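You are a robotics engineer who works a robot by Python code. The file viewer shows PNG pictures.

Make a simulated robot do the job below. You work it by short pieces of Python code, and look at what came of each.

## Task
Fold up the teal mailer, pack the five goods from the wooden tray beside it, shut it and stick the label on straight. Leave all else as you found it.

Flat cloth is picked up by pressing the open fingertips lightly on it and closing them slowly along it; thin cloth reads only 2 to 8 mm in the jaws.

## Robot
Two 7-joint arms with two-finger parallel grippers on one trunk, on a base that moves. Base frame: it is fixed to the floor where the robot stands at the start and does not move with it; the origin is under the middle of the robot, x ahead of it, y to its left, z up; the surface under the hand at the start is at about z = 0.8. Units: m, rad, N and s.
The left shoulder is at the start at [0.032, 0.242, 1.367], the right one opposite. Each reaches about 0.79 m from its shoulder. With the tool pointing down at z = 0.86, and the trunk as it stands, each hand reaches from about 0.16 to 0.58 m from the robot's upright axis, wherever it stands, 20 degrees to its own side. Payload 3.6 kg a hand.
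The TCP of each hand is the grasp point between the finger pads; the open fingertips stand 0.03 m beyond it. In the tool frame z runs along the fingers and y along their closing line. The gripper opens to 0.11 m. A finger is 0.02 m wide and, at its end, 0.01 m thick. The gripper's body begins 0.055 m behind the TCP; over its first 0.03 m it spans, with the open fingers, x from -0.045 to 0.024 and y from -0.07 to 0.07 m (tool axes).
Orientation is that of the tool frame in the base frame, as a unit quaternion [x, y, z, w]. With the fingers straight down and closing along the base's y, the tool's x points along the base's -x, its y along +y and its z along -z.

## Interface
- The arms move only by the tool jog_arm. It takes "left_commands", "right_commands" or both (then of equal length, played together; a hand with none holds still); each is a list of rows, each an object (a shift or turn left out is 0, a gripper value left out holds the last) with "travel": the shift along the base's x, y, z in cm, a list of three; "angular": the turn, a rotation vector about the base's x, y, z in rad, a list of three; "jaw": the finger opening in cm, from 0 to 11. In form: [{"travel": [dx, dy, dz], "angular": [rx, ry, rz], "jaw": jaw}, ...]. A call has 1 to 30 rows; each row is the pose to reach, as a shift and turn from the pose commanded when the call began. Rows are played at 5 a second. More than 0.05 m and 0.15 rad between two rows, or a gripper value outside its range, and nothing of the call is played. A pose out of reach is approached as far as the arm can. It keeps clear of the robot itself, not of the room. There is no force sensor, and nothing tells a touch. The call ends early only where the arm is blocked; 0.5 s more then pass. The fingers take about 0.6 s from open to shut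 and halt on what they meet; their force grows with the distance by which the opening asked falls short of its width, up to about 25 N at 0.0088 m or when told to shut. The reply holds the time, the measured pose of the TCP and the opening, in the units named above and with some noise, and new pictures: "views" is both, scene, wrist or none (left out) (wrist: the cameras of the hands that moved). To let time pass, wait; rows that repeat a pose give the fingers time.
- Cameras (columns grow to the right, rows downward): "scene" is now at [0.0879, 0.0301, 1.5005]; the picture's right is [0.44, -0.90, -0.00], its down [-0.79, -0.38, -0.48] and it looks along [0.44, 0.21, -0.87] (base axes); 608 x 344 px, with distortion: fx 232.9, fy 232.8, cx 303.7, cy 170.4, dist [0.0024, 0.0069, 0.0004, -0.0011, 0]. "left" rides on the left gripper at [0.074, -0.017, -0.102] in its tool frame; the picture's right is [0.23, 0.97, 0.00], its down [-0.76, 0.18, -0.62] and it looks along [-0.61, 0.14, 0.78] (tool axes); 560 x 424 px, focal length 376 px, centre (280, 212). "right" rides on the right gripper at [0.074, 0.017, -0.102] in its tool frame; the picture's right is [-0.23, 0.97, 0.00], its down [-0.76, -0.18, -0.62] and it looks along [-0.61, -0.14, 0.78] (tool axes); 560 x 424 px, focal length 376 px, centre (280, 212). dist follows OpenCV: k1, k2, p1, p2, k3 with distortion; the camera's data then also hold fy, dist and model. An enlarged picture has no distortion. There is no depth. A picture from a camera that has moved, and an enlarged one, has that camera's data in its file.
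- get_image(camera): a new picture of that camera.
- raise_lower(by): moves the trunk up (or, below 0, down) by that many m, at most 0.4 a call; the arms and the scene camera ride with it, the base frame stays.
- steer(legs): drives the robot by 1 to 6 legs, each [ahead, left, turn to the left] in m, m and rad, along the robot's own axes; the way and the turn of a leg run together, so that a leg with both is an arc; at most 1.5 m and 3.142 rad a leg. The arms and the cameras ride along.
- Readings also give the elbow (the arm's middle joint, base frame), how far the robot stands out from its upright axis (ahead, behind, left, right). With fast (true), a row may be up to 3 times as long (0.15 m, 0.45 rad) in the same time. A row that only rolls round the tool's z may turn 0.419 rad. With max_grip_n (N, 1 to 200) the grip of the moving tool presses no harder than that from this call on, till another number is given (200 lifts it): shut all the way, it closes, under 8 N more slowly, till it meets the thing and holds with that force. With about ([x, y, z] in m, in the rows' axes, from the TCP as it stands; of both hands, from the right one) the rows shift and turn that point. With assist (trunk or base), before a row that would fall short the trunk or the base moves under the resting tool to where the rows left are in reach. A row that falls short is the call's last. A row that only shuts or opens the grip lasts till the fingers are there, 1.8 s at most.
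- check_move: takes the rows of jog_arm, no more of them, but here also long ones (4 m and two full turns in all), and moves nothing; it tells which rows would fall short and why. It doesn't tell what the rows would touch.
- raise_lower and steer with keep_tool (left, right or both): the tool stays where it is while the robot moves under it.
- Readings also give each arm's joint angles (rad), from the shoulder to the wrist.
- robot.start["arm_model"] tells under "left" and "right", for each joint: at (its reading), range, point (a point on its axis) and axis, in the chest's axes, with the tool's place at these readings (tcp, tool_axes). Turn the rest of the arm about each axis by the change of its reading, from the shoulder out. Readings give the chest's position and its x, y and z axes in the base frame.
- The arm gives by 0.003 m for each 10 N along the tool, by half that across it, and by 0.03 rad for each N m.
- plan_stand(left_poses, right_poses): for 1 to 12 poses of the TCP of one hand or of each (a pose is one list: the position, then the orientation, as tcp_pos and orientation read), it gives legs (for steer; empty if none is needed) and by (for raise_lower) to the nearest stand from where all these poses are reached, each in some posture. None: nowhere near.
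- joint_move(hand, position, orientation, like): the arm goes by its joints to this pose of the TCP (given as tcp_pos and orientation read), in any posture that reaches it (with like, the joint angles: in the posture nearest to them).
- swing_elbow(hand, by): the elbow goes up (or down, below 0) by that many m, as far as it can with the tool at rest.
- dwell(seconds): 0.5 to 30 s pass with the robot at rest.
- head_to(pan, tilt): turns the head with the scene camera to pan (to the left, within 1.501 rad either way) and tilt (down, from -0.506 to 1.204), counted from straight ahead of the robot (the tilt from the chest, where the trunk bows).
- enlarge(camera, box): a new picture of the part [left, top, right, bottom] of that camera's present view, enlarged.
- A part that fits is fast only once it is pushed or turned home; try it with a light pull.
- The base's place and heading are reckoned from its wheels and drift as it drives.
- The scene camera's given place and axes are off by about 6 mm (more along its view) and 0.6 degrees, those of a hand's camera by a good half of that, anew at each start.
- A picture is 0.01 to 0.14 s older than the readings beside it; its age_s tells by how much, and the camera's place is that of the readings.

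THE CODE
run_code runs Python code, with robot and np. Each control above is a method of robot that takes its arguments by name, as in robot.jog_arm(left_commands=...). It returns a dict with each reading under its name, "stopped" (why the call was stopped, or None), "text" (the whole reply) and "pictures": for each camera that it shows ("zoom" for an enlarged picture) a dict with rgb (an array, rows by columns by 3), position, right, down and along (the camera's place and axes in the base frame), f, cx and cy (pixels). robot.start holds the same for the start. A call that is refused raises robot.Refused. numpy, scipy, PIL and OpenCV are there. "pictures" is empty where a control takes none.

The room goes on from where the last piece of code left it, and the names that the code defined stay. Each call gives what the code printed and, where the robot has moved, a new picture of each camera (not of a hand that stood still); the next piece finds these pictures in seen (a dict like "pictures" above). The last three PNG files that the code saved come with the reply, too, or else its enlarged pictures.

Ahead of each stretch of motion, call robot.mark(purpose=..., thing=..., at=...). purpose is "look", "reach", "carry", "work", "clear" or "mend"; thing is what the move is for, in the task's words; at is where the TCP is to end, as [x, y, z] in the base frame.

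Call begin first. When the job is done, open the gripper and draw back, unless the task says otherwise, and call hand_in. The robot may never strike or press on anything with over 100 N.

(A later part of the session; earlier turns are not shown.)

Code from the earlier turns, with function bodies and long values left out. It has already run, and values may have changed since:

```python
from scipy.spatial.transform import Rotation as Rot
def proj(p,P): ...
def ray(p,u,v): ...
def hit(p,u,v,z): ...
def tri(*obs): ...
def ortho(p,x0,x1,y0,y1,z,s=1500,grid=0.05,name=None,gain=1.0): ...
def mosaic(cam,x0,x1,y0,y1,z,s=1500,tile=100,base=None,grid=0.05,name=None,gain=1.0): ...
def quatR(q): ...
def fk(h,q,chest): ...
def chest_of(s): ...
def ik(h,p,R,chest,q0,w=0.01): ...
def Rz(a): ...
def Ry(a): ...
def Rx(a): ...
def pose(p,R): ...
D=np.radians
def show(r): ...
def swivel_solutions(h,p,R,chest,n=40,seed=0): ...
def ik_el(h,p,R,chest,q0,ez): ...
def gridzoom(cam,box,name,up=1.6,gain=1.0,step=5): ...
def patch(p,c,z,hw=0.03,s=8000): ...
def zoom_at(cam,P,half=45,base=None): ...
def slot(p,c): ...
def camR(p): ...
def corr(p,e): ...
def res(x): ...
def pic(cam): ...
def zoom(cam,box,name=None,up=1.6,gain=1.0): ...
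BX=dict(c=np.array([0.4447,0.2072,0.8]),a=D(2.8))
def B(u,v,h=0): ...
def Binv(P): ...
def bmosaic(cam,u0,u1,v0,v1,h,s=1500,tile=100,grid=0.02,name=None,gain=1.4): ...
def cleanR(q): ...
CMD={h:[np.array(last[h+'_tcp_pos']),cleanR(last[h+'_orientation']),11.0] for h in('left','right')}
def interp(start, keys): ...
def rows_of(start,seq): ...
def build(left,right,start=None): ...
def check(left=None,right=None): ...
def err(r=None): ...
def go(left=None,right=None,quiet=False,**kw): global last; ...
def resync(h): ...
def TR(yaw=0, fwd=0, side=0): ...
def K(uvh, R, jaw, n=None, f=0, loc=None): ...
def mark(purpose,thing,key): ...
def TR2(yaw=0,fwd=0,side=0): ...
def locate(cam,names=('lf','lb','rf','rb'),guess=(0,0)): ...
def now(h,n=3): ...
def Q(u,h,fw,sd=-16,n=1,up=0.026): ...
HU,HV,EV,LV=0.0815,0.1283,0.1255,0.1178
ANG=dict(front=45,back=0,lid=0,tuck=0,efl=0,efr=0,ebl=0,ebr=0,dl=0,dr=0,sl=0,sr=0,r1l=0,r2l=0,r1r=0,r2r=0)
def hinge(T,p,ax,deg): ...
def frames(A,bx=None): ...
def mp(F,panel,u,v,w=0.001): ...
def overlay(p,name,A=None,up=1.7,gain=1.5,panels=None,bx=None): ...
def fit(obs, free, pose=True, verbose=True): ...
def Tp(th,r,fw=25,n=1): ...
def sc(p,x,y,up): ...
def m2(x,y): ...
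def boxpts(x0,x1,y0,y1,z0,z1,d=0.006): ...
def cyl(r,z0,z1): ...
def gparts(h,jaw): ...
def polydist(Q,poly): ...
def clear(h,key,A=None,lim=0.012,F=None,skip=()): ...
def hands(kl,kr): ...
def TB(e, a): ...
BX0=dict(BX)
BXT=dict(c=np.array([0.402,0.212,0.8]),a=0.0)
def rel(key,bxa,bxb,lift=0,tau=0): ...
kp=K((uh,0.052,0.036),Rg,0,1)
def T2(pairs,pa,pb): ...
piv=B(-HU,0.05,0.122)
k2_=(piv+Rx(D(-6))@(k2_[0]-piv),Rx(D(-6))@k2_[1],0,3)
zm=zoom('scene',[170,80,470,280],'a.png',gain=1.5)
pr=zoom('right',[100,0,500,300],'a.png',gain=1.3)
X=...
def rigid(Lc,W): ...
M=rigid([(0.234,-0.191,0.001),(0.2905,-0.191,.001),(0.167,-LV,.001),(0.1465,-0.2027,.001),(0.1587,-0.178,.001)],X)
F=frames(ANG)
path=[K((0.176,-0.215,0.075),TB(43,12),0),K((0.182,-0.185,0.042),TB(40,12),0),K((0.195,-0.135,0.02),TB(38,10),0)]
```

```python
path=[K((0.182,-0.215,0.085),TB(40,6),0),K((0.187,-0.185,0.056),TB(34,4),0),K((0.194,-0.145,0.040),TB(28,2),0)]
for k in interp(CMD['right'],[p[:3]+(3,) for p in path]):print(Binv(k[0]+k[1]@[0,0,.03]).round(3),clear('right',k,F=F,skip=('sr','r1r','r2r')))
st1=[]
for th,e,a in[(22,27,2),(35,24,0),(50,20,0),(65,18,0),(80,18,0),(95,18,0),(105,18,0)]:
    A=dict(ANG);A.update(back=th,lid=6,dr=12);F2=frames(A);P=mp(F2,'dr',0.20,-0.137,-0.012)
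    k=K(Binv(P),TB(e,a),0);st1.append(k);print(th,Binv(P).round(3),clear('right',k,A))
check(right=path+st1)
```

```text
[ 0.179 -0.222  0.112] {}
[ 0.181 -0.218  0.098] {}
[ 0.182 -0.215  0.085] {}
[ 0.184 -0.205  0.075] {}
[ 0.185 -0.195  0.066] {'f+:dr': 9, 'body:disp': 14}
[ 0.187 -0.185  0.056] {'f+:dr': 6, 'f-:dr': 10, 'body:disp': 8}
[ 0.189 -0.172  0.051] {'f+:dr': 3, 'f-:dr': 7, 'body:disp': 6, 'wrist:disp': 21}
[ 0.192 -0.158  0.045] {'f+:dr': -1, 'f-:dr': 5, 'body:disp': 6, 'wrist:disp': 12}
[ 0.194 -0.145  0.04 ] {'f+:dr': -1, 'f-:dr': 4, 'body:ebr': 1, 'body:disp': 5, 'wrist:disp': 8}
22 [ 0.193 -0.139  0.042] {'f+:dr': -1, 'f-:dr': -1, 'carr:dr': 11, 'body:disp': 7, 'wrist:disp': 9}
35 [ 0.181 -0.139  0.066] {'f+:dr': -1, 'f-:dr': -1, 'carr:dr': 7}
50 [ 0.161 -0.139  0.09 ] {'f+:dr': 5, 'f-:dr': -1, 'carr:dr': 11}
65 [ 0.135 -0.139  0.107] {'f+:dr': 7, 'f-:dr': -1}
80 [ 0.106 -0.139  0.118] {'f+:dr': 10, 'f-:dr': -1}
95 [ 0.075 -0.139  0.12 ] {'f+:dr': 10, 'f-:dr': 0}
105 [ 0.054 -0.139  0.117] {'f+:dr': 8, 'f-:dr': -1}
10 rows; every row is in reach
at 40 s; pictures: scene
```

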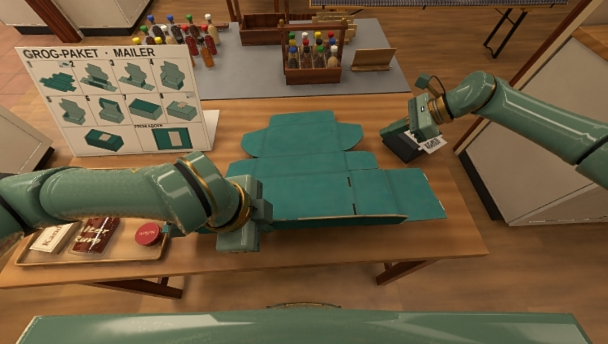

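```python
k3_=rel(kp,BX0,BXT,0.122,9)
k3_=(piv+Rx(D(-10))@(k3_[0]-piv),Rx(D(-10))@k3_[1],0,2)
M4=np.eye(4);M4[:3,:3]=Rx(D(-4));M4[:3,3]=piv-Rx(D(-4))@piv
for k in('lid','dr','dl','tuck','back','ebr','ebl'):F[k]=M4@M
path=[K((0.181,-0.218,0.094),TB(40,6),0,2),K((0.186,-0.187,0.066),TB(35,4),0,2),K((0.194,-0.149,0.051),TB(29,2),0,3)]
for k in interp(CMD['right'],path):print(Binv(k[0]+k[1]@[0,0,.03]).round(3),clear('right',k,F=F,skip=('sr','r1r','r2r')))
mark('reach','lid flap of the mailer',path[-1]);go(left=[k3_],right=path)
zoom('right',[100,0,500,300],'a.png',gain=1.3);zoom('scene',[300,90,470,200],'b.png',gain=1.5)
```

```text
[ 0.18  -0.221  0.109] {}
[ 0.181 -0.218  0.094] {}
[ 0.184 -0.202  0.08 ] {}
[ 0.186 -0.187  0.066] {'f+:dr': 10, 'body:disp': 17}
[ 0.189 -0.174  0.061] {'f+:dr': 5, 'f-:dr': 11, 'body:disp': 15}
[ 0.191 -0.162  0.056] {'f+:dr': 3, 'f-:dr': 9, 'body:ebr': 11, 'body:disp': 12}
[ 0.194 -0.149  0.051] {'f+:dr': 1, 'f-:dr': 7, 'body:ebr': 1, 'body:disp': 12, 'wrist:disp': 17}
t 42.1
left uvh [-0.0899  0.0666  0.1823] err mm [ 1.9 -1.7 -2.2] deg [-0.1  0.1  0.1] w 0.0025 q [ 0.9   0.73 -1.29  2.51  1.43 -1.82  0.62] el [0.28 0.62 1.09]
right uvh [ 0.1939 -0.1715  0.0653] err mm [ 0.8  3.7 -0.2] deg [-0.1  0.2  0.3] w 0.0002 q [ 1.04  0.34 -1.19  0.46 -1.26  1.5  -2.36] el [ 0.33 -0.12  1.1 ]
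at 42 s; pictures: scene, right, left, a.png, b.png
```

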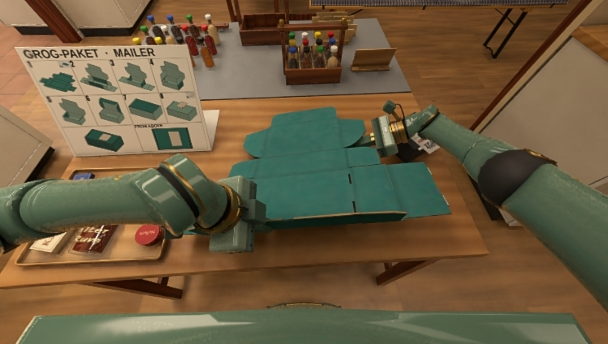

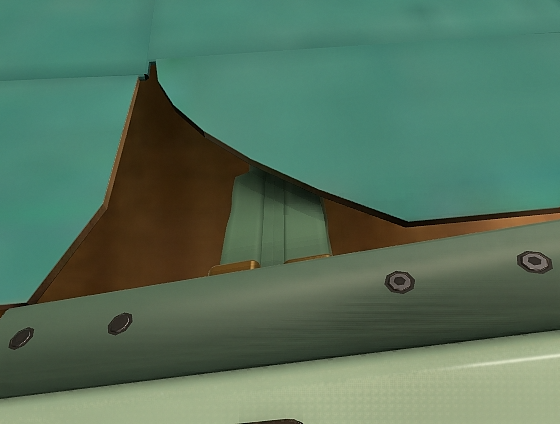

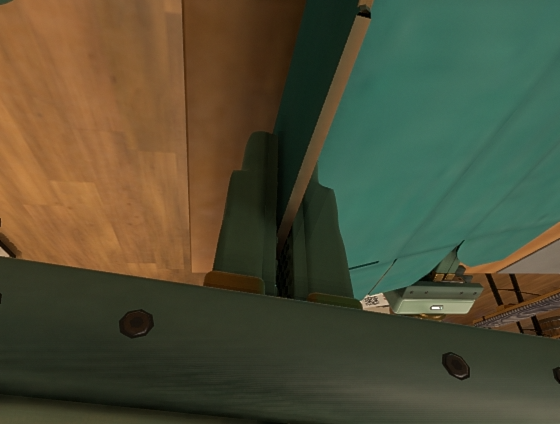

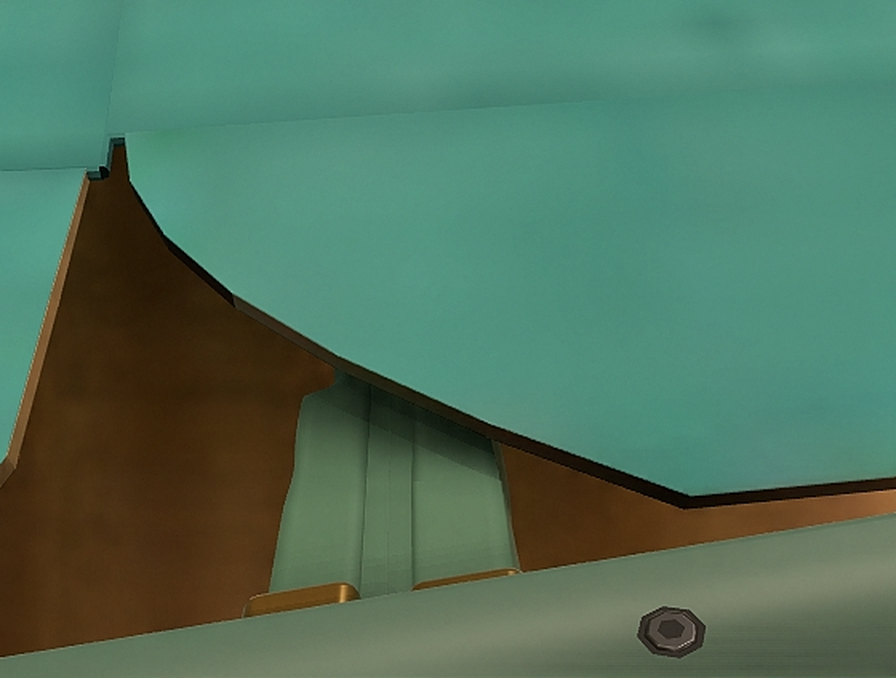

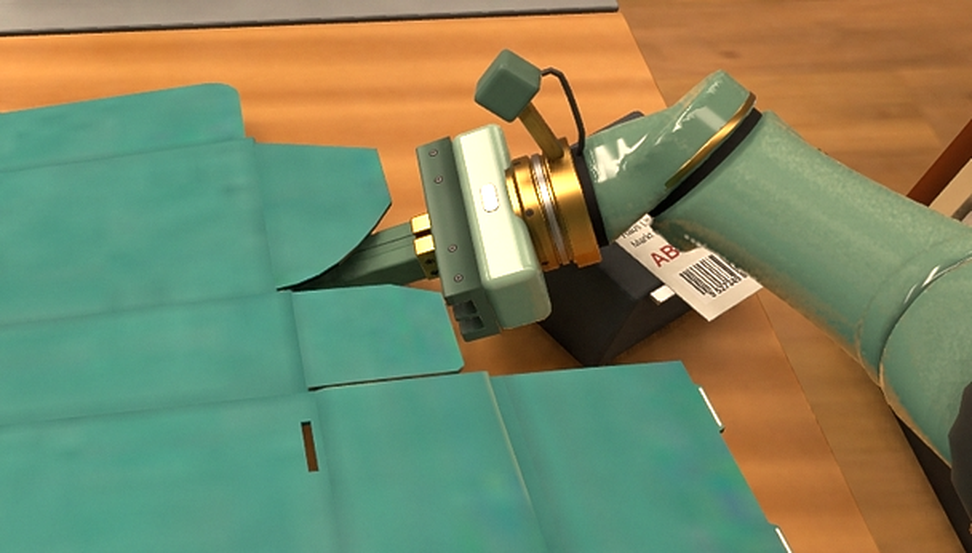

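```python
LIM=[0.046,0.14]
def interp(start,keys):
    out=[];p0,Ra,j0=start
    for k in keys:
        p,R,j=k[:3];n=k[3] if len(k)>3 else None
        p=np.array(p,float) if p is not None else p0;R=Ra if R is None else R;j=j0 if j is None else j
        rv=Rot.from_matrix(R@Ra.T).as_rotvec()
        n=max(n or 1,int(max(1,np.ceil(np.linalg.norm(p-p0)/LIM[0]),np.ceil(np.linalg.norm(rv)/LIM[1]))))
        m=min(n,max(1,int(abs(j-j0)/0.5)))
        for i in range(1,n+1):
            s=i/n;out.append((p0+(p-p0)*s,Rot.from_rotvec(rv*s).as_matrix()@Ra,j0+(j-j0)*min(1,i/m)))
        p0,Ra,j0=p,R,j
    return out
def gofast(left=None,right=None,**kw):
    LIM[:]=[0.06,0.26]
    try:return go(left,right,fast=True,**kw)
    finally:LIM[:]=[0.046,0.14]
kd=rel(kp,BX0,BXT,0.001,0)
kl=[rel(kp,BX0,BXT,0.03,3)+(4,),kd+(2,)]
kr=[K((0.19,-0.139,0.056),TB(28,3),0,5)]
mark('carry','set the mailer down',kd);go(left=kl,right=kr)
zm=zoom('scene',[170,80,470,280],'a.png',gain=1.5);zm['up']=1.6
```

```text
t 43.9
left uvh [-0.08    0.0563  0.0668] err mm [ 1.5 -0.9  0.3] deg [-0.5 -0.   0.8] w 0.0025 q [ 0.8   0.58 -1.42  2.13  1.35 -1.75  0.45] el [0.27 0.59 1.06]
right uvh [ 0.188  -0.1646  0.0697] err mm [-0.6  0.9 -0.4] deg [-0.3  0.3  0.2] w 0.0002 q [ 1.    0.41 -1.16  0.64 -1.25  1.4  -2.24] el [ 0.32 -0.14  1.09]
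at 44 s; pictures: scene, right, left, a.png
```

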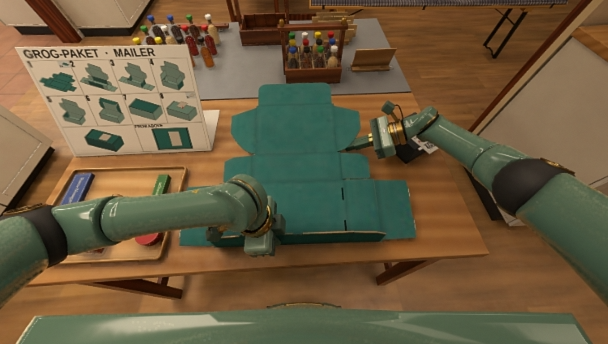

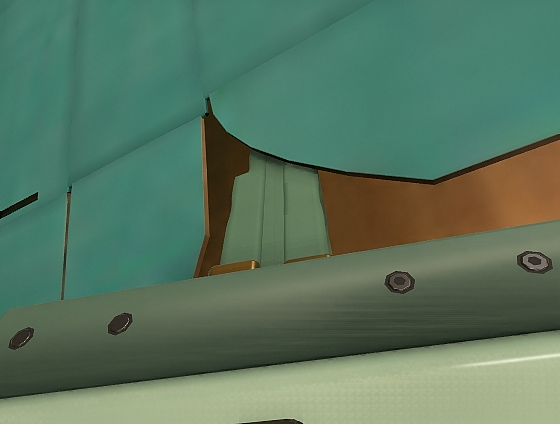

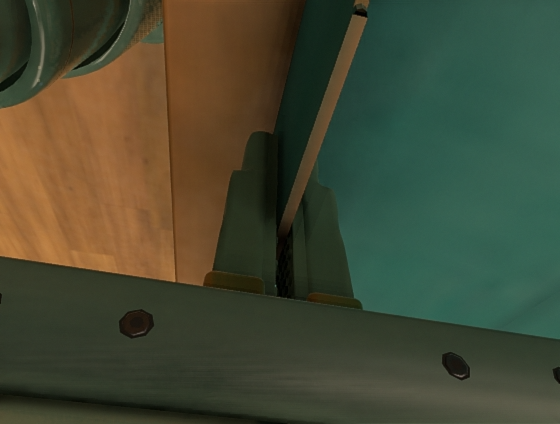

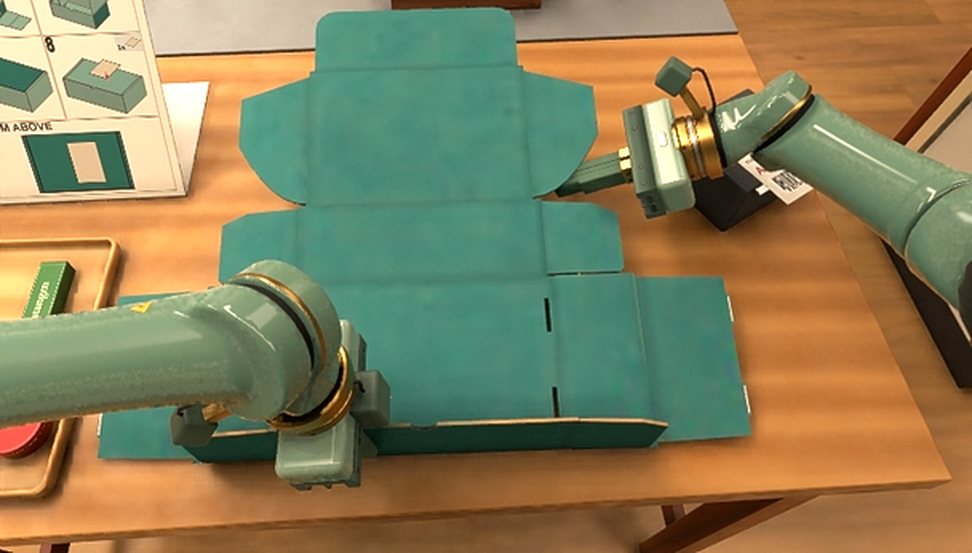

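```python
RA=TR(0,10)
kA=K((-0.028,-0.015,-0.003),RA,11,2)
kl=[(None,None,3,2),(CMD['left'][0]+[0,0,0.066],None,4,2)]
kl2=[K((-0.035,0.005,0.10),TR(-20,8),10),K((-0.028,-0.015,0.03),RA,11,2),K((-0.028,-0.015,0.012),RA,11,1),kA]
kr=[K((0.193,-0.135,0.058),TB(28,3),0,1)]
A=dict(back=30,lid=0)
for k in interp(CMD['left'],kl+kl2)[2:]:print(Binv(k[0]+k[1]@[0,0,.03]).round(3),clear('left',k,A))
check(left=kl+kl2,right=kr)
```

```text
[-0.081  0.052  0.07 ] {}
[-0.081  0.052  0.103] {}
[-0.076  0.046  0.103] {}
[-0.071  0.041  0.102] {}
[-0.065  0.036  0.102] {}
[-0.06   0.03   0.102] {}
[-0.055  0.025  0.101] {}
[-0.05   0.02   0.101] {}
[-0.045  0.015  0.101] {}
[-0.04  0.01  0.1 ] {}
[-0.035  0.005  0.1  ] {}
[-0.033 -0.002  0.077] {}
[-0.03  -0.008  0.053] {}
[-0.028 -0.015  0.03 ] {}
[-0.028 -0.015  0.012] {'f+:base': 8, 'f-:base': 8}
[-0.028 -0.015  0.005] {'f+:base': 1, 'f-:base': 1}
[-0.028 -0.015 -0.003] {'f+:base': -1, 'f-:base': -1}
19 rows; every row is in reach
at 44 s; pictures: scene
```

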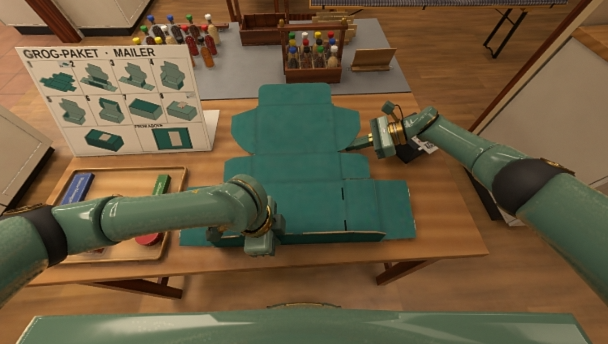

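```python
kl=[(CMD['left'][0]+[-0.003,0,0.004],None,5,2),(CMD['left'][0]+[-0.006,0,0.066],None,5,2)]
mark('reach','base of the mailer',kA);gofast(left=kl+kl2,right=kr)
zm=zoom('scene',[170,60,470,280],'a.png',gain=1.5);zm['up']=1.6
```

```text
t 47.1
left uvh [-0.0281 -0.0147  0.0382] err mm [ 5.1  0.3 11.7] deg [ 0.2 -0.8  0.1] w 0.1099 q [ 0.88  0.23 -1.53  1.77  1.23 -1.91  2.14] el [0.31 0.48 1.04]
right uvh [ 0.1896 -0.1593  0.0689] err mm [-2.   2.2 -3.2] deg [-0.8  0.3  0.4] w 0.0002 q [ 1.    0.39 -1.17  0.6  -1.25  1.4  -2.25] el [ 0.32 -0.14  1.09]
at 47 s; pictures: scene, right, left, a.png
```

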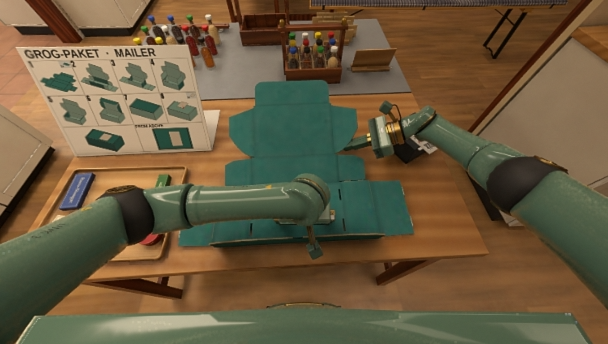

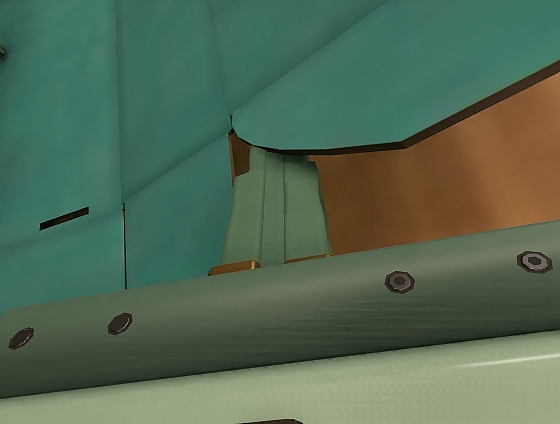

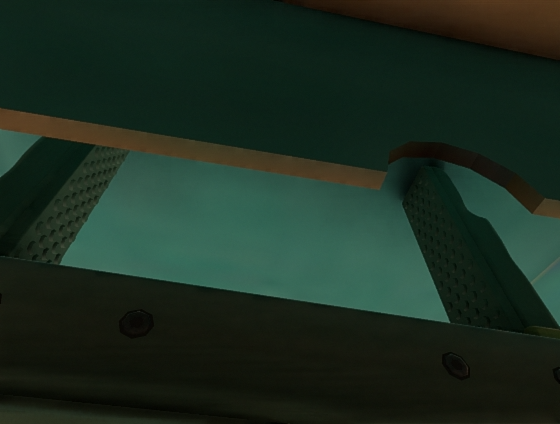

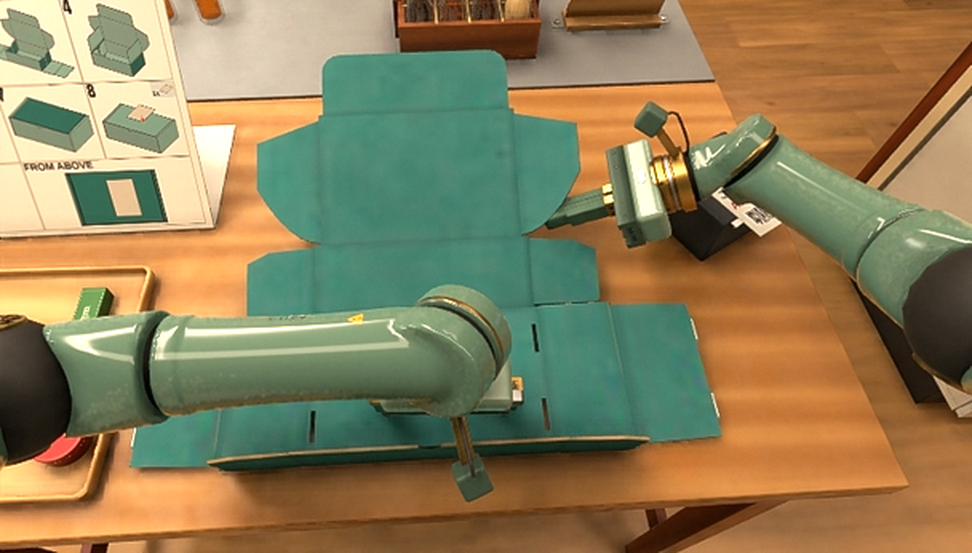

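```python
now('left',1);now('right',1)
zm=zoom('scene',[280,100,440,250],'a.png',up=2,gain=1.5);zm['up']=2
pr=zoom('right',[0,30,440,330],'b.png',up=1.8,gain=1.3);pr['up']=1.8
```

```text
left now [-0.0257 -0.0145  0.0369] err [ 7.5  0.5 10.4] [ 0.06 -0.8   0.06] sd [0. 0. 0.]
right now [ 0.1907 -0.1609  0.0688] err [-0.9  0.5 -3.3] [-0.74  0.29  0.41] sd [0. 0. 0.]
at 47 s; pictures: a.png, b.png
```

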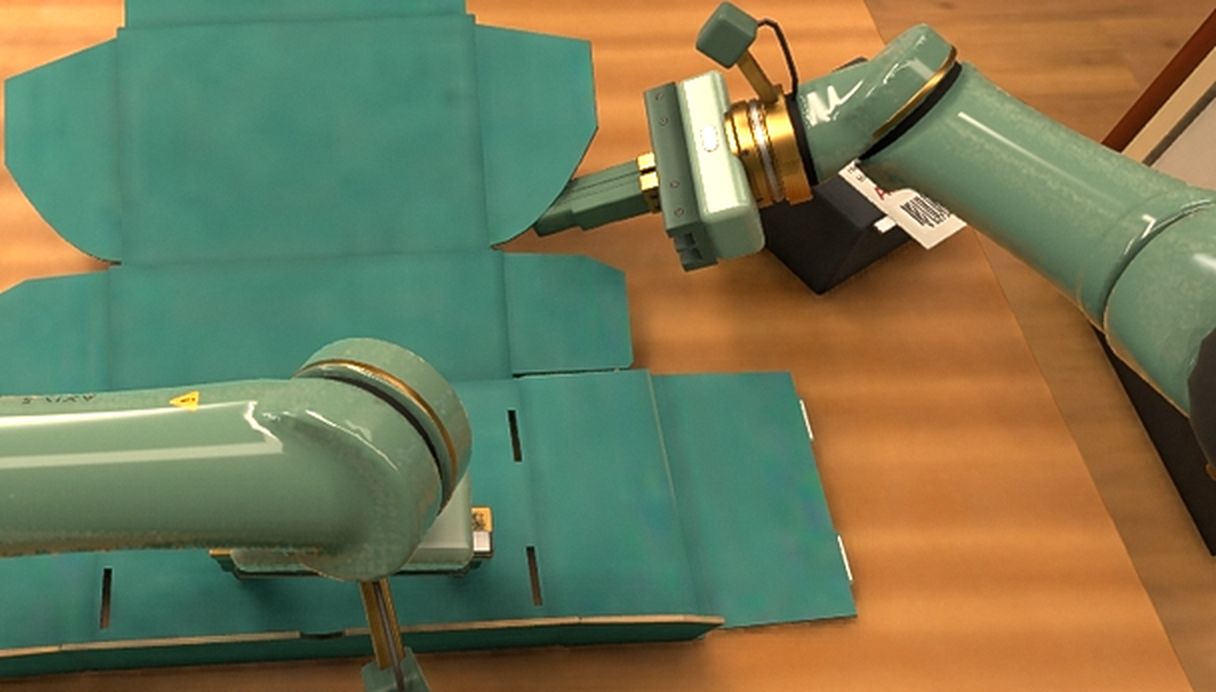

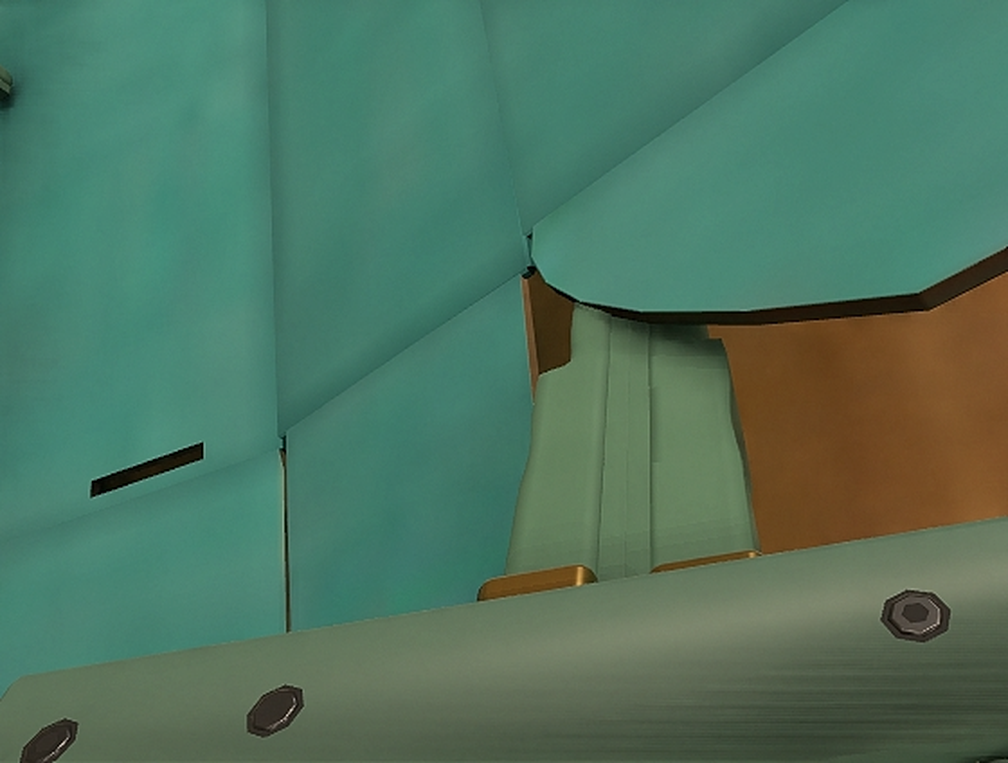

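```python
X=T2([((492,246),(530,236)),((597,128),(920,295)),((513,376),(283,437)),((512,410),(203,450)),((518,461),(91,489)),((505,252),(523,274))],zm,pr)
_frames=frames
def frames(A,bx=None):
    bx=bx or BX;F=_frames(A,bx)
    if A.get('tilt',0) or A.get('roll',0):
        T=F['base'];M=hinge(hinge(T,[-HU,0,0],[0,-1,0],A.get('tilt',0)),[0,np.sign(-A.get('roll',0))*HV,0],[1,0,0],A.get('roll',0))@np.linalg.inv(T)
        F={k:M@v for k,v in F.items()}
    return F
ANG.update(tilt=5,back=20,lid=0,dr=10,front=89)
fit([(zm,492,246,'lid',0.165,-LV),(pr,530,236,'lid',0.165,-LV),(zm,597,128,'dr',0.234,-0.191),(pr,920,295,'dr',0.234,-0.191),(zm,591,40,'dr',0.2905,-0.191),
(zm,513,376,'base',0.0825,-EV),(pr,283,437,'base',0.0825,-EV),(zm,512,410,'base',0.06,-0.1219),(pr,203,450,'base',0.06,-0.1219),(zm,538,605,'base',-0.06,-0.1219),(zm,104,628,'base',-0.06,0.1219),(zm,121,264,'lid',0.165,LV),(zm,475,15,'lid',0.323,-LV),(zm,118,28,'lid',0.323,LV),(zm,857,616,'r2r',-0.076,-0.3),(zm,578,618,'front',-0.1647,-EV),(zm,301,634,'front',-0.1647,0.011)],['tilt','back','lid','dr','front'])
overlay(zm,'a.png',up=2)
```

```text
[ 0.1702 -0.1068  0.051 ] [array([0.2, 0.3]), array([ 0.6, -1.2])]
[ 0.224  -0.171   0.1022] [array([-0.1, -0.1]), array([-0.6,  0.9])]
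[ 0.0945 -0.1176  0.0162] [array([0.2, 0.1]), array([ 0.2, -0.5])]
[ 0.0715 -0.1149  0.0143] [array([0., 0.]), array([ 0., -0.])]
[ 0.0379 -0.1161  0.0114] [array([0.3, 0.1]), array([ 0.4, -0.8])]
[ 0.1671 -0.1147  0.0494] [array([-0.1, -0.1]), array([-0.1,  0.3])]
c [0.4093 0.2164 0.8   ] a 2.52 {'tilt': 5.2, 'back': 18.5, 'lid': 0.7, 'dr': 22.0, 'front': 85.9} res mm [1.6 0.4 1.1 0.2 0.7 0.2 0.7 0.6 0.4 0.6 0.8 0.4 0.3 0.4 0.8 1.1 0.5]
at 47 s; pictures: a.png
```

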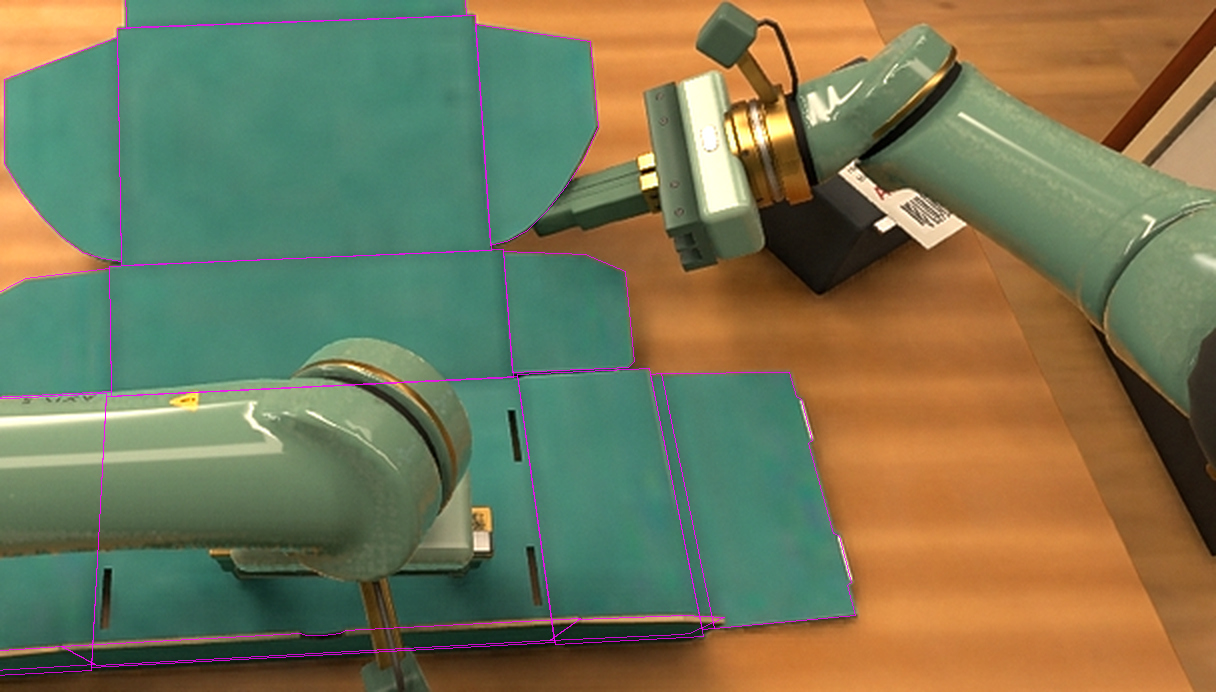

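```python
def Bk(tilt,th,e,a,u=0.205,v=-0.128,lid=4,dr=24,n=1,off=-0.012,show=True):
    A=dict(ANG);A.update(tilt=tilt,back=th-tilt,lid=lid,dr=dr);F2=frames(A)
    pan='dr' if (v<-LV and u>0.164) else('lid' if u>0.164 else 'back')
    P=mp(F2,pan,u,v,off);k=K(Binv(P),TB(e,a),0,n)
    if show:print(th,Binv(P).round(3),clear('right',k,A),'A',clear('left',CMD['left'],A,lim=0.002,skip=('base',)))
    return k
print(Binv(CMD['right'][0]+CMD['right'][1]@[0,0,.03]).round(3))
s1=[Bk(5.5,26,26,5,u=0.2,v=-0.134,n=2),Bk(6,34,24,4),Bk(7,44,22,2),Bk(7,54,20,0),Bk(6,65,18,-4),Bk(5,77,18,-9,u=0.2,v=-0.124)]
s2=[Bk(3,90,18,-16,u=0.19,v=-0.116,dr=10),Bk(1,102,20,-23,u=0.178,v=-0.110,dr=3,lid=0),Bk(0,114,22,-28,u=0.168,v=-0.108,dr=0,lid=-8),Bk(0,125,24,-30,u=0.165,v=-0.108,dr=0,lid=-20),Bk(0,136,26,-32,u=0.165,v=-0.108,dr=0,lid=-31)]
check(right=s1+s2)
```

```text
[ 0.179 -0.147  0.058]
26 [ 0.188 -0.137  0.067] {'f+:dr': 1, 'f-:dr': -1, 'carr:dr': 10} A {}
34 [ 0.186 -0.132  0.084] {'f+:lid': 9, 'f+:dr': 3, 'f-:lid': 9, 'f-:dr': -1, 'carr:dr': 5} A {}
44 [ 0.172 -0.132  0.104] {'f+:lid': 9, 'f+:dr': 4, 'f-:lid': 9, 'f-:dr': -1, 'carr:dr': 6} A {}
54 [ 0.156 -0.132  0.119] {'f+:lid': 10, 'f+:dr': 5, 'f-:lid': 10, 'f-:dr': -1, 'carr:dr': 8} A {}
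65 [ 0.137 -0.132  0.129] {'f+:lid': 11, 'f+:dr': 6, 'f-:lid': 10, 'f-:dr': -1} A {}
77 [ 0.113 -0.128  0.13 ] {'f+:lid': 9, 'f+:dr': 8, 'f-:lid': 8, 'f-:dr': 0} A {}
90 [ 0.091 -0.116  0.119] {'f+:lid': 11, 'f+:dr': 11, 'f-:lid': 1, 'f-:dr': 1, 'body:dr': 9} A {}
102 [ 0.073 -0.11   0.101] {'f+:back': 11, 'f+:lid': 10, 'f+:dr': 11, 'f-:back': 6, 'f-:lid': 1, 'f-:ebr': 10, 'f-:dr': 1, 'body:dr': 6} A {}
114 [ 0.058 -0.108  0.084] {'f+:back': 9, 'f+:lid': 11, 'f-:back': 1, 'f-:lid': 2, 'f-:ebr': 6, 'f-:dr': 4, 'body:dr': 10} A {}
125 [ 0.046 -0.108  0.073] {'f+:back': 7, 'f+:lid': 11, 'f-:back': 0, 'f-:lid': 3, 'f-:ebr': 5, 'f-:dr': 5, 'body:dr': 10} A {}
136 [ 0.033 -0.108  0.062] {'f+:back': 5, 'f+:lid': 11, 'f-:back': -1, 'f-:lid': 3, 'f-:ebr': 5, 'f-:dr': 5, 'body:dr': 10} A {'wrist:lid': 1, 'wrist:tuck': -1}
12 rows; every row is in reach
at 47 s; pictures: scene
```

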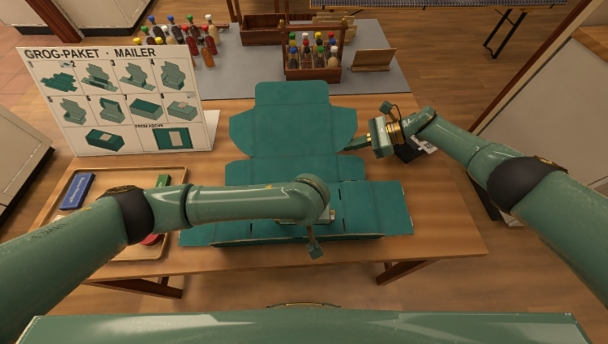

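```python
mark('work','fold up the back wall',s1[-1]);go(right=s1)
zm=zoom('scene',[170,40,470,280],'a.png',up=2,gain=1.5);zm['up']=2
pr=pic('right')
```

```text
t 49.0
left uvh [-0.0361 -0.0179  0.033 ] err mm [ 5.2 -0.3  6.5] deg [-0.  -0.7  0.2] w 0.11 q [ 0.87  0.23 -1.53  1.76  1.22 -1.9   2.13] el [0.3  0.49 1.04]
right uvh [ 0.116  -0.1595  0.1408] err mm [-1.9 -2.9  1.7] deg [-0.4  0.2  0. ] w 0.0002 q [ 0.98  0.56 -1.16  0.98 -1.22  1.59 -2.27] el [ 0.3  -0.18  1.1 ]
at 49 s; pictures: scene, right, left, a.png
```

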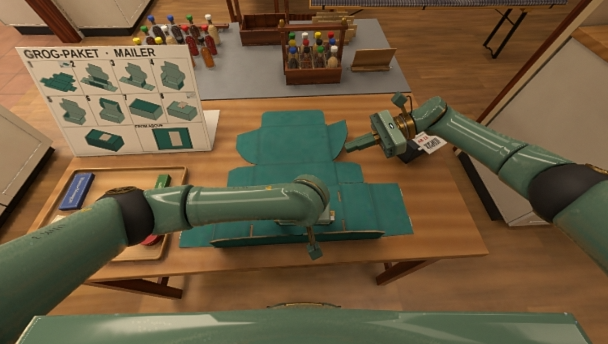

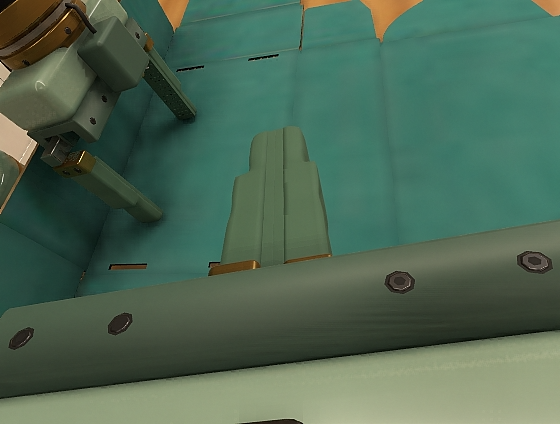

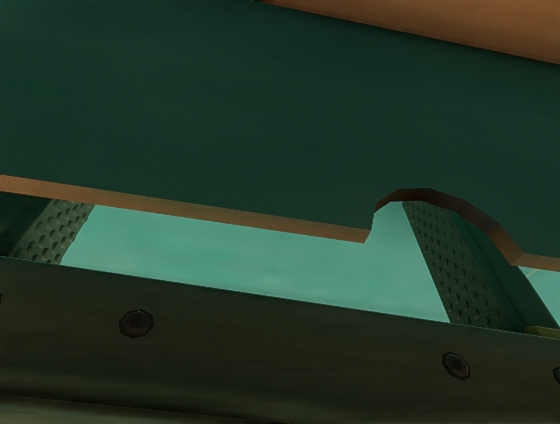

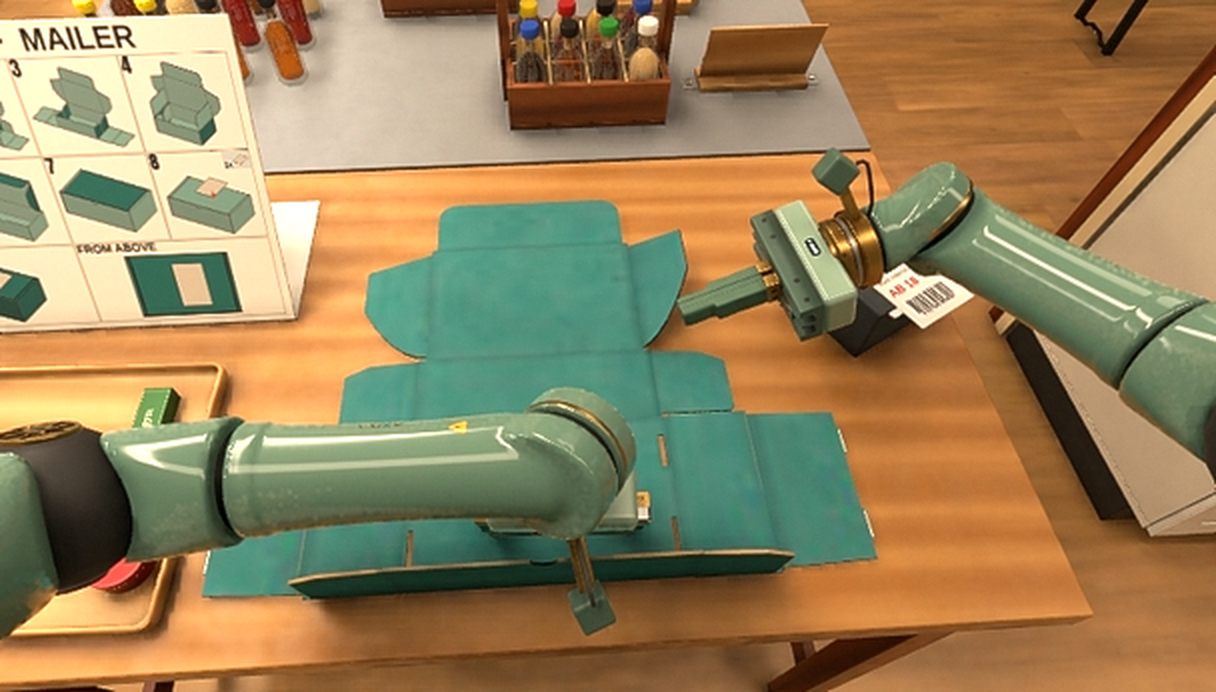

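```python
zm=zoom('scene',[280,100,440,250],'b.png',up=2,gain=1.5);zm['up']=2
za=zoom('scene',[170,40,470,280]);za['up']=2
ANG.update(tilt=0,back=0,lid=0,dr=42,front=89)
fit([(za,681,230,'dr',0.2905,-0.191),(za,688,268,'dr',0.234,-0.191),(za,875,557,'r2r',-0.076,-0.3),(za,831,412,'r2r',0.076,-0.3),(za,203,596,'r2l',-0.076,0.3),(za,369,273,'dl',0.2905,0.191),(za,700,550,'front',-0.1647,-EV),(za,529,559,'front',-0.1647,0.011),(za,795,553,'efr',-0.1465,-0.2027),(za,288,580,'efl',-0.1465,0.2027)],['dr','front','dl','efr','efl'])
overlay(zm,'a.png',up=2)
```

```text
c [0.4092 0.2172 0.8   ] a 2.6 {'dr': 43.4, 'front': 86.0, 'dl': 0.4, 'efr': -1.8, 'efl': -1.2} res mm [0.8 0.3 1.4 0.6 1.4 0.3 2.4 0.1 0.8 0.5]
at 49 s; pictures: b.png, a.png
```

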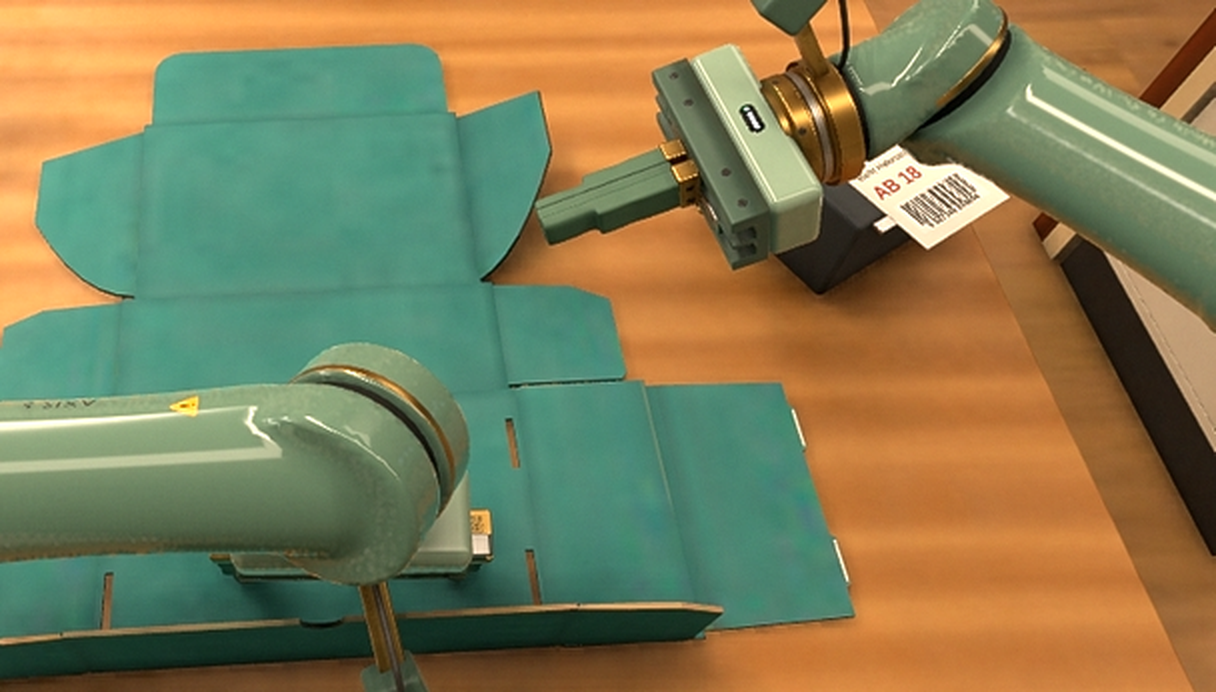

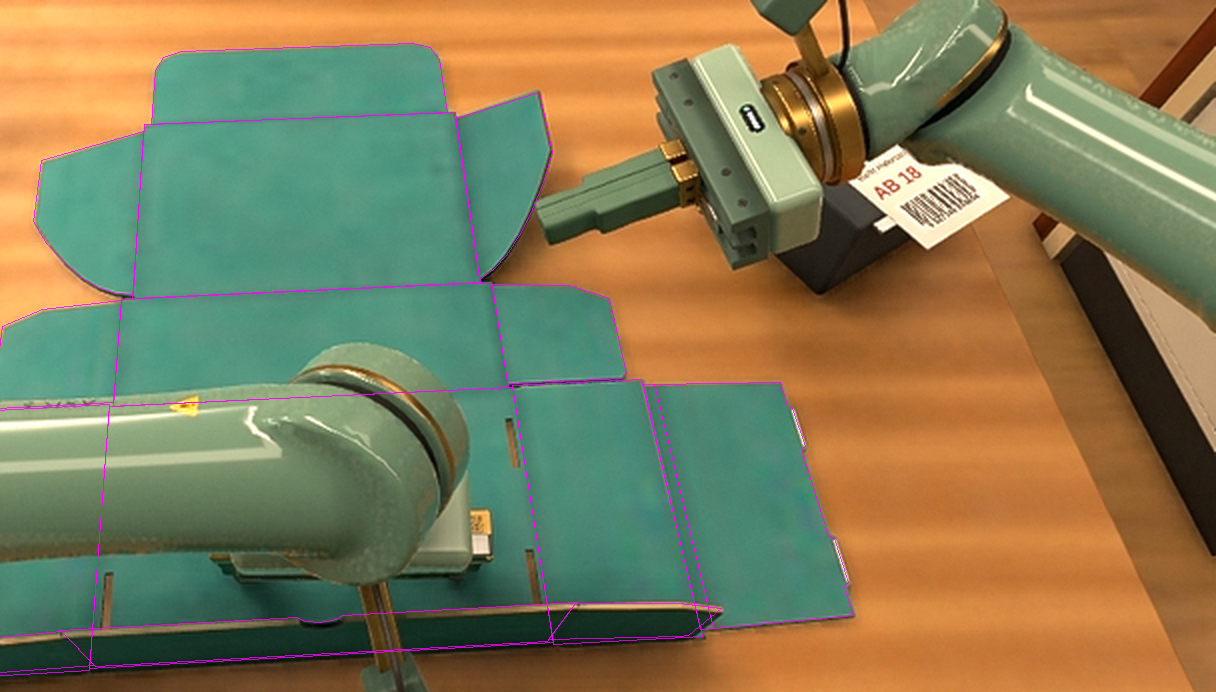

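```python
def Pk(panel,A,u,v,psi,jaw,n=1,back=0,w=0,show=True,h='right',flip=1):
    # pinch key: fingertips at (u,v) of a panel, pointing along (sin psi, cos psi) in it
    A2=dict(ANG);A2.update(A);F2=frames(A2);Rp=F2[panel][:3,:3]
    z=np.array([np.sin(D(psi)),np.cos(D(psi)),0]);x=flip*np.array([np.cos(D(psi)),-np.sin(D(psi)),0]);R=Rp@np.stack([x,np.cross(z,x),z],1)
    P=mp(F2,panel,u,v,w)-R@[0,0,0.03+back];k=(P,R,jaw,n)
    if show:print(Binv(P+R@[0,0,.03]).round(3),R[:,2].round(2),clear(h,k,A2,skip=(panel,)),'hands',hands(CMD['left'],k) if h=='right' else hands(k,CMD['right']))
    return k
pu,pv=0.245,-0.147
ap=[Pk('dr',{},pu,pv,26,2.4,back=0.075,w=0.003),Pk('dr',{},pu,pv,26,2.4,2,back=0.03,w=0.003),Pk('dr',{},pu,pv,26,2.4,2,w=0.003),Pk('dr',{},pu,pv,26,0,2)]
def Lk(tilt,back,lid,dr,psi,n=1):return Pk('dr',dict(tilt=tilt,back=back,lid=lid,dr=dr),pu,pv,psi,0,n)
l1=[Lk(1,8,1,40,26),Lk(2,16,3,34,26),Lk(3,25,5,27,24),Lk(3,34,6,21,20),Lk(3,44,7,15,15),Lk(3,54,7,12,10)]
l2=[Lk(3,64,6,10,7),Lk(2,75,5,10,4),Lk(1,86,4,10,2),Lk(0,96,2,10,2),Lk(0,106,0,10,2)]
print([ (clear('right',k)) for k in interp(CMD['right'],ap[:1])])
check(right=ap+l1+l2)
```

```text
[ 0.212 -0.186  0.07 ] [ 0.41  0.67 -0.62] {'body:disp': 13} hands 210
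[ 0.232 -0.157  0.042] [ 0.41  0.67 -0.62] {'body:disp': 13} hands 206
[ 0.245 -0.137  0.023] [ 0.41  0.67 -0.62] {'body:disp': 18} hands 206
[ 0.245 -0.139  0.021] [ 0.41  0.67 -0.62] {'body:disp': 17} hands 207
[ 0.239 -0.14   0.049] [ 0.5   0.71 -0.49] {'body:disp': 19} hands 196
[ 0.23  -0.142  0.076] [ 0.56  0.77 -0.31] {'body:disp': 20} hands 182
[ 0.215 -0.144  0.103] [ 0.53  0.84 -0.13] {'body:disp': 19} hands 173
[ 0.199 -0.145  0.122] [ 0.44  0.9  -0.01] {'body:disp': 20, 'wrist:disp': 15} hands 168
[ 0.179 -0.146  0.14 ] [0.31 0.95 0.06] {'wrist:disp': 7} hands 164
[ 0.156 -0.146  0.154] [0.22 0.97 0.07] {'wrist:disp': 19} hands 158
[ 0.132 -0.147  0.164] [0.16 0.99 0.07] {} hands 150
[ 0.106 -0.147  0.168] [0.14 0.99 0.04] {} hands 140
[ 0.079 -0.147  0.167] [0.13 0.99 0.04] {} hands 123
[ 0.057 -0.147  0.163] [0.12 0.99 0.06] {} hands 103
[ 0.032 -0.147  0.157] [0.11 0.99 0.08] {} hands 83
[{}, {}, {}, {}, {}, {}, {}, {}, {}, {}, {'body:disp': 22}, {'body:disp': 17}, {'body:disp': 13}]
39 rows; every row is in reach
at 49 s; pictures: scene
```

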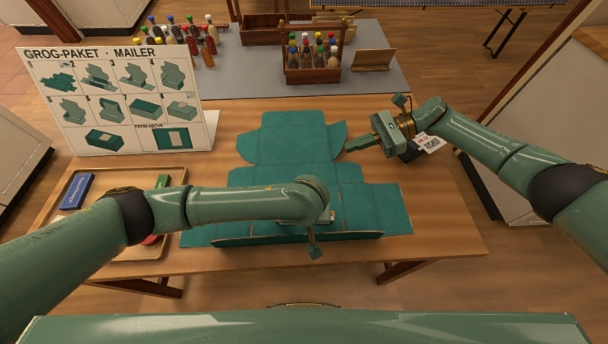

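```python
l1=[Lk(1,8,1,43,26),Lk(2,16,3,42,23),Lk(3,25,5,40,18),Lk(3,34,6,38,13),Lk(3,44,7,35,8),Lk(3,54,7,32,4)]
l2=[Lk(3,64,6,29,1),Lk(2,75,5,26,0),Lk(1,86,4,23,0),Lk(0,96,2,20,0),Lk(0,106,0,18,0)]
check(right=ap+l1+l2)
mark('mend','lid flap of the mailer',ap[2]);gofast(right=ap[:2])
zoom('right',[80,0,480,300],'a.png',gain=1.3)
pr=pic('right');overlay(pr,'b.png',up=2,gain=1.3)
```

```text
[ 0.239 -0.139  0.05 ] [ 0.51  0.68 -0.53] {} hands 193
[ 0.228 -0.139  0.079] [ 0.55  0.71 -0.44] {} hands 176
[ 0.212 -0.14   0.108] [ 0.56  0.75 -0.34] {} hands 162
[ 0.194 -0.141  0.128] [ 0.54  0.79 -0.29] {} hands 150
[ 0.172 -0.142  0.145] [ 0.5   0.83 -0.22] {} hands 135
[ 0.148 -0.143  0.158] [ 0.47  0.87 -0.17] {} hands 122
[ 0.124 -0.143  0.167] [ 0.43  0.89 -0.13] {} hands 114
[ 0.099 -0.144  0.169] [ 0.39  0.92 -0.06] {} hands 108
[ 0.073 -0.145  0.167] [0.35 0.94 0.01] {} hands 108
[ 0.052 -0.145  0.162] [0.3  0.95 0.05] {} hands 98
[ 0.028 -0.146  0.156] [0.25 0.96 0.09] {} hands 79
40 rows; every row is in reach
t 51.8
left uvh [-0.0362 -0.0186  0.033 ] err mm [ 5.1 -0.3  6.5] deg [-0.  -0.7  0.2] w 0.11 q [ 0.87  0.23 -1.53  1.76  1.22 -1.9   2.13] el [0.3  0.49 1.04]
right uvh [ 0.2181 -0.1766  0.0602] err mm [-0.6 -0.5 -0.1] deg [ 0.1 -0.1  0.2] w 0.0238 q [ 1.02  0.52 -1.34  1.   -1.25  0.64 -0.17] el [ 0.31 -0.18  1.09]
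at 52 s; pictures: scene, right, a.png, b.png
```

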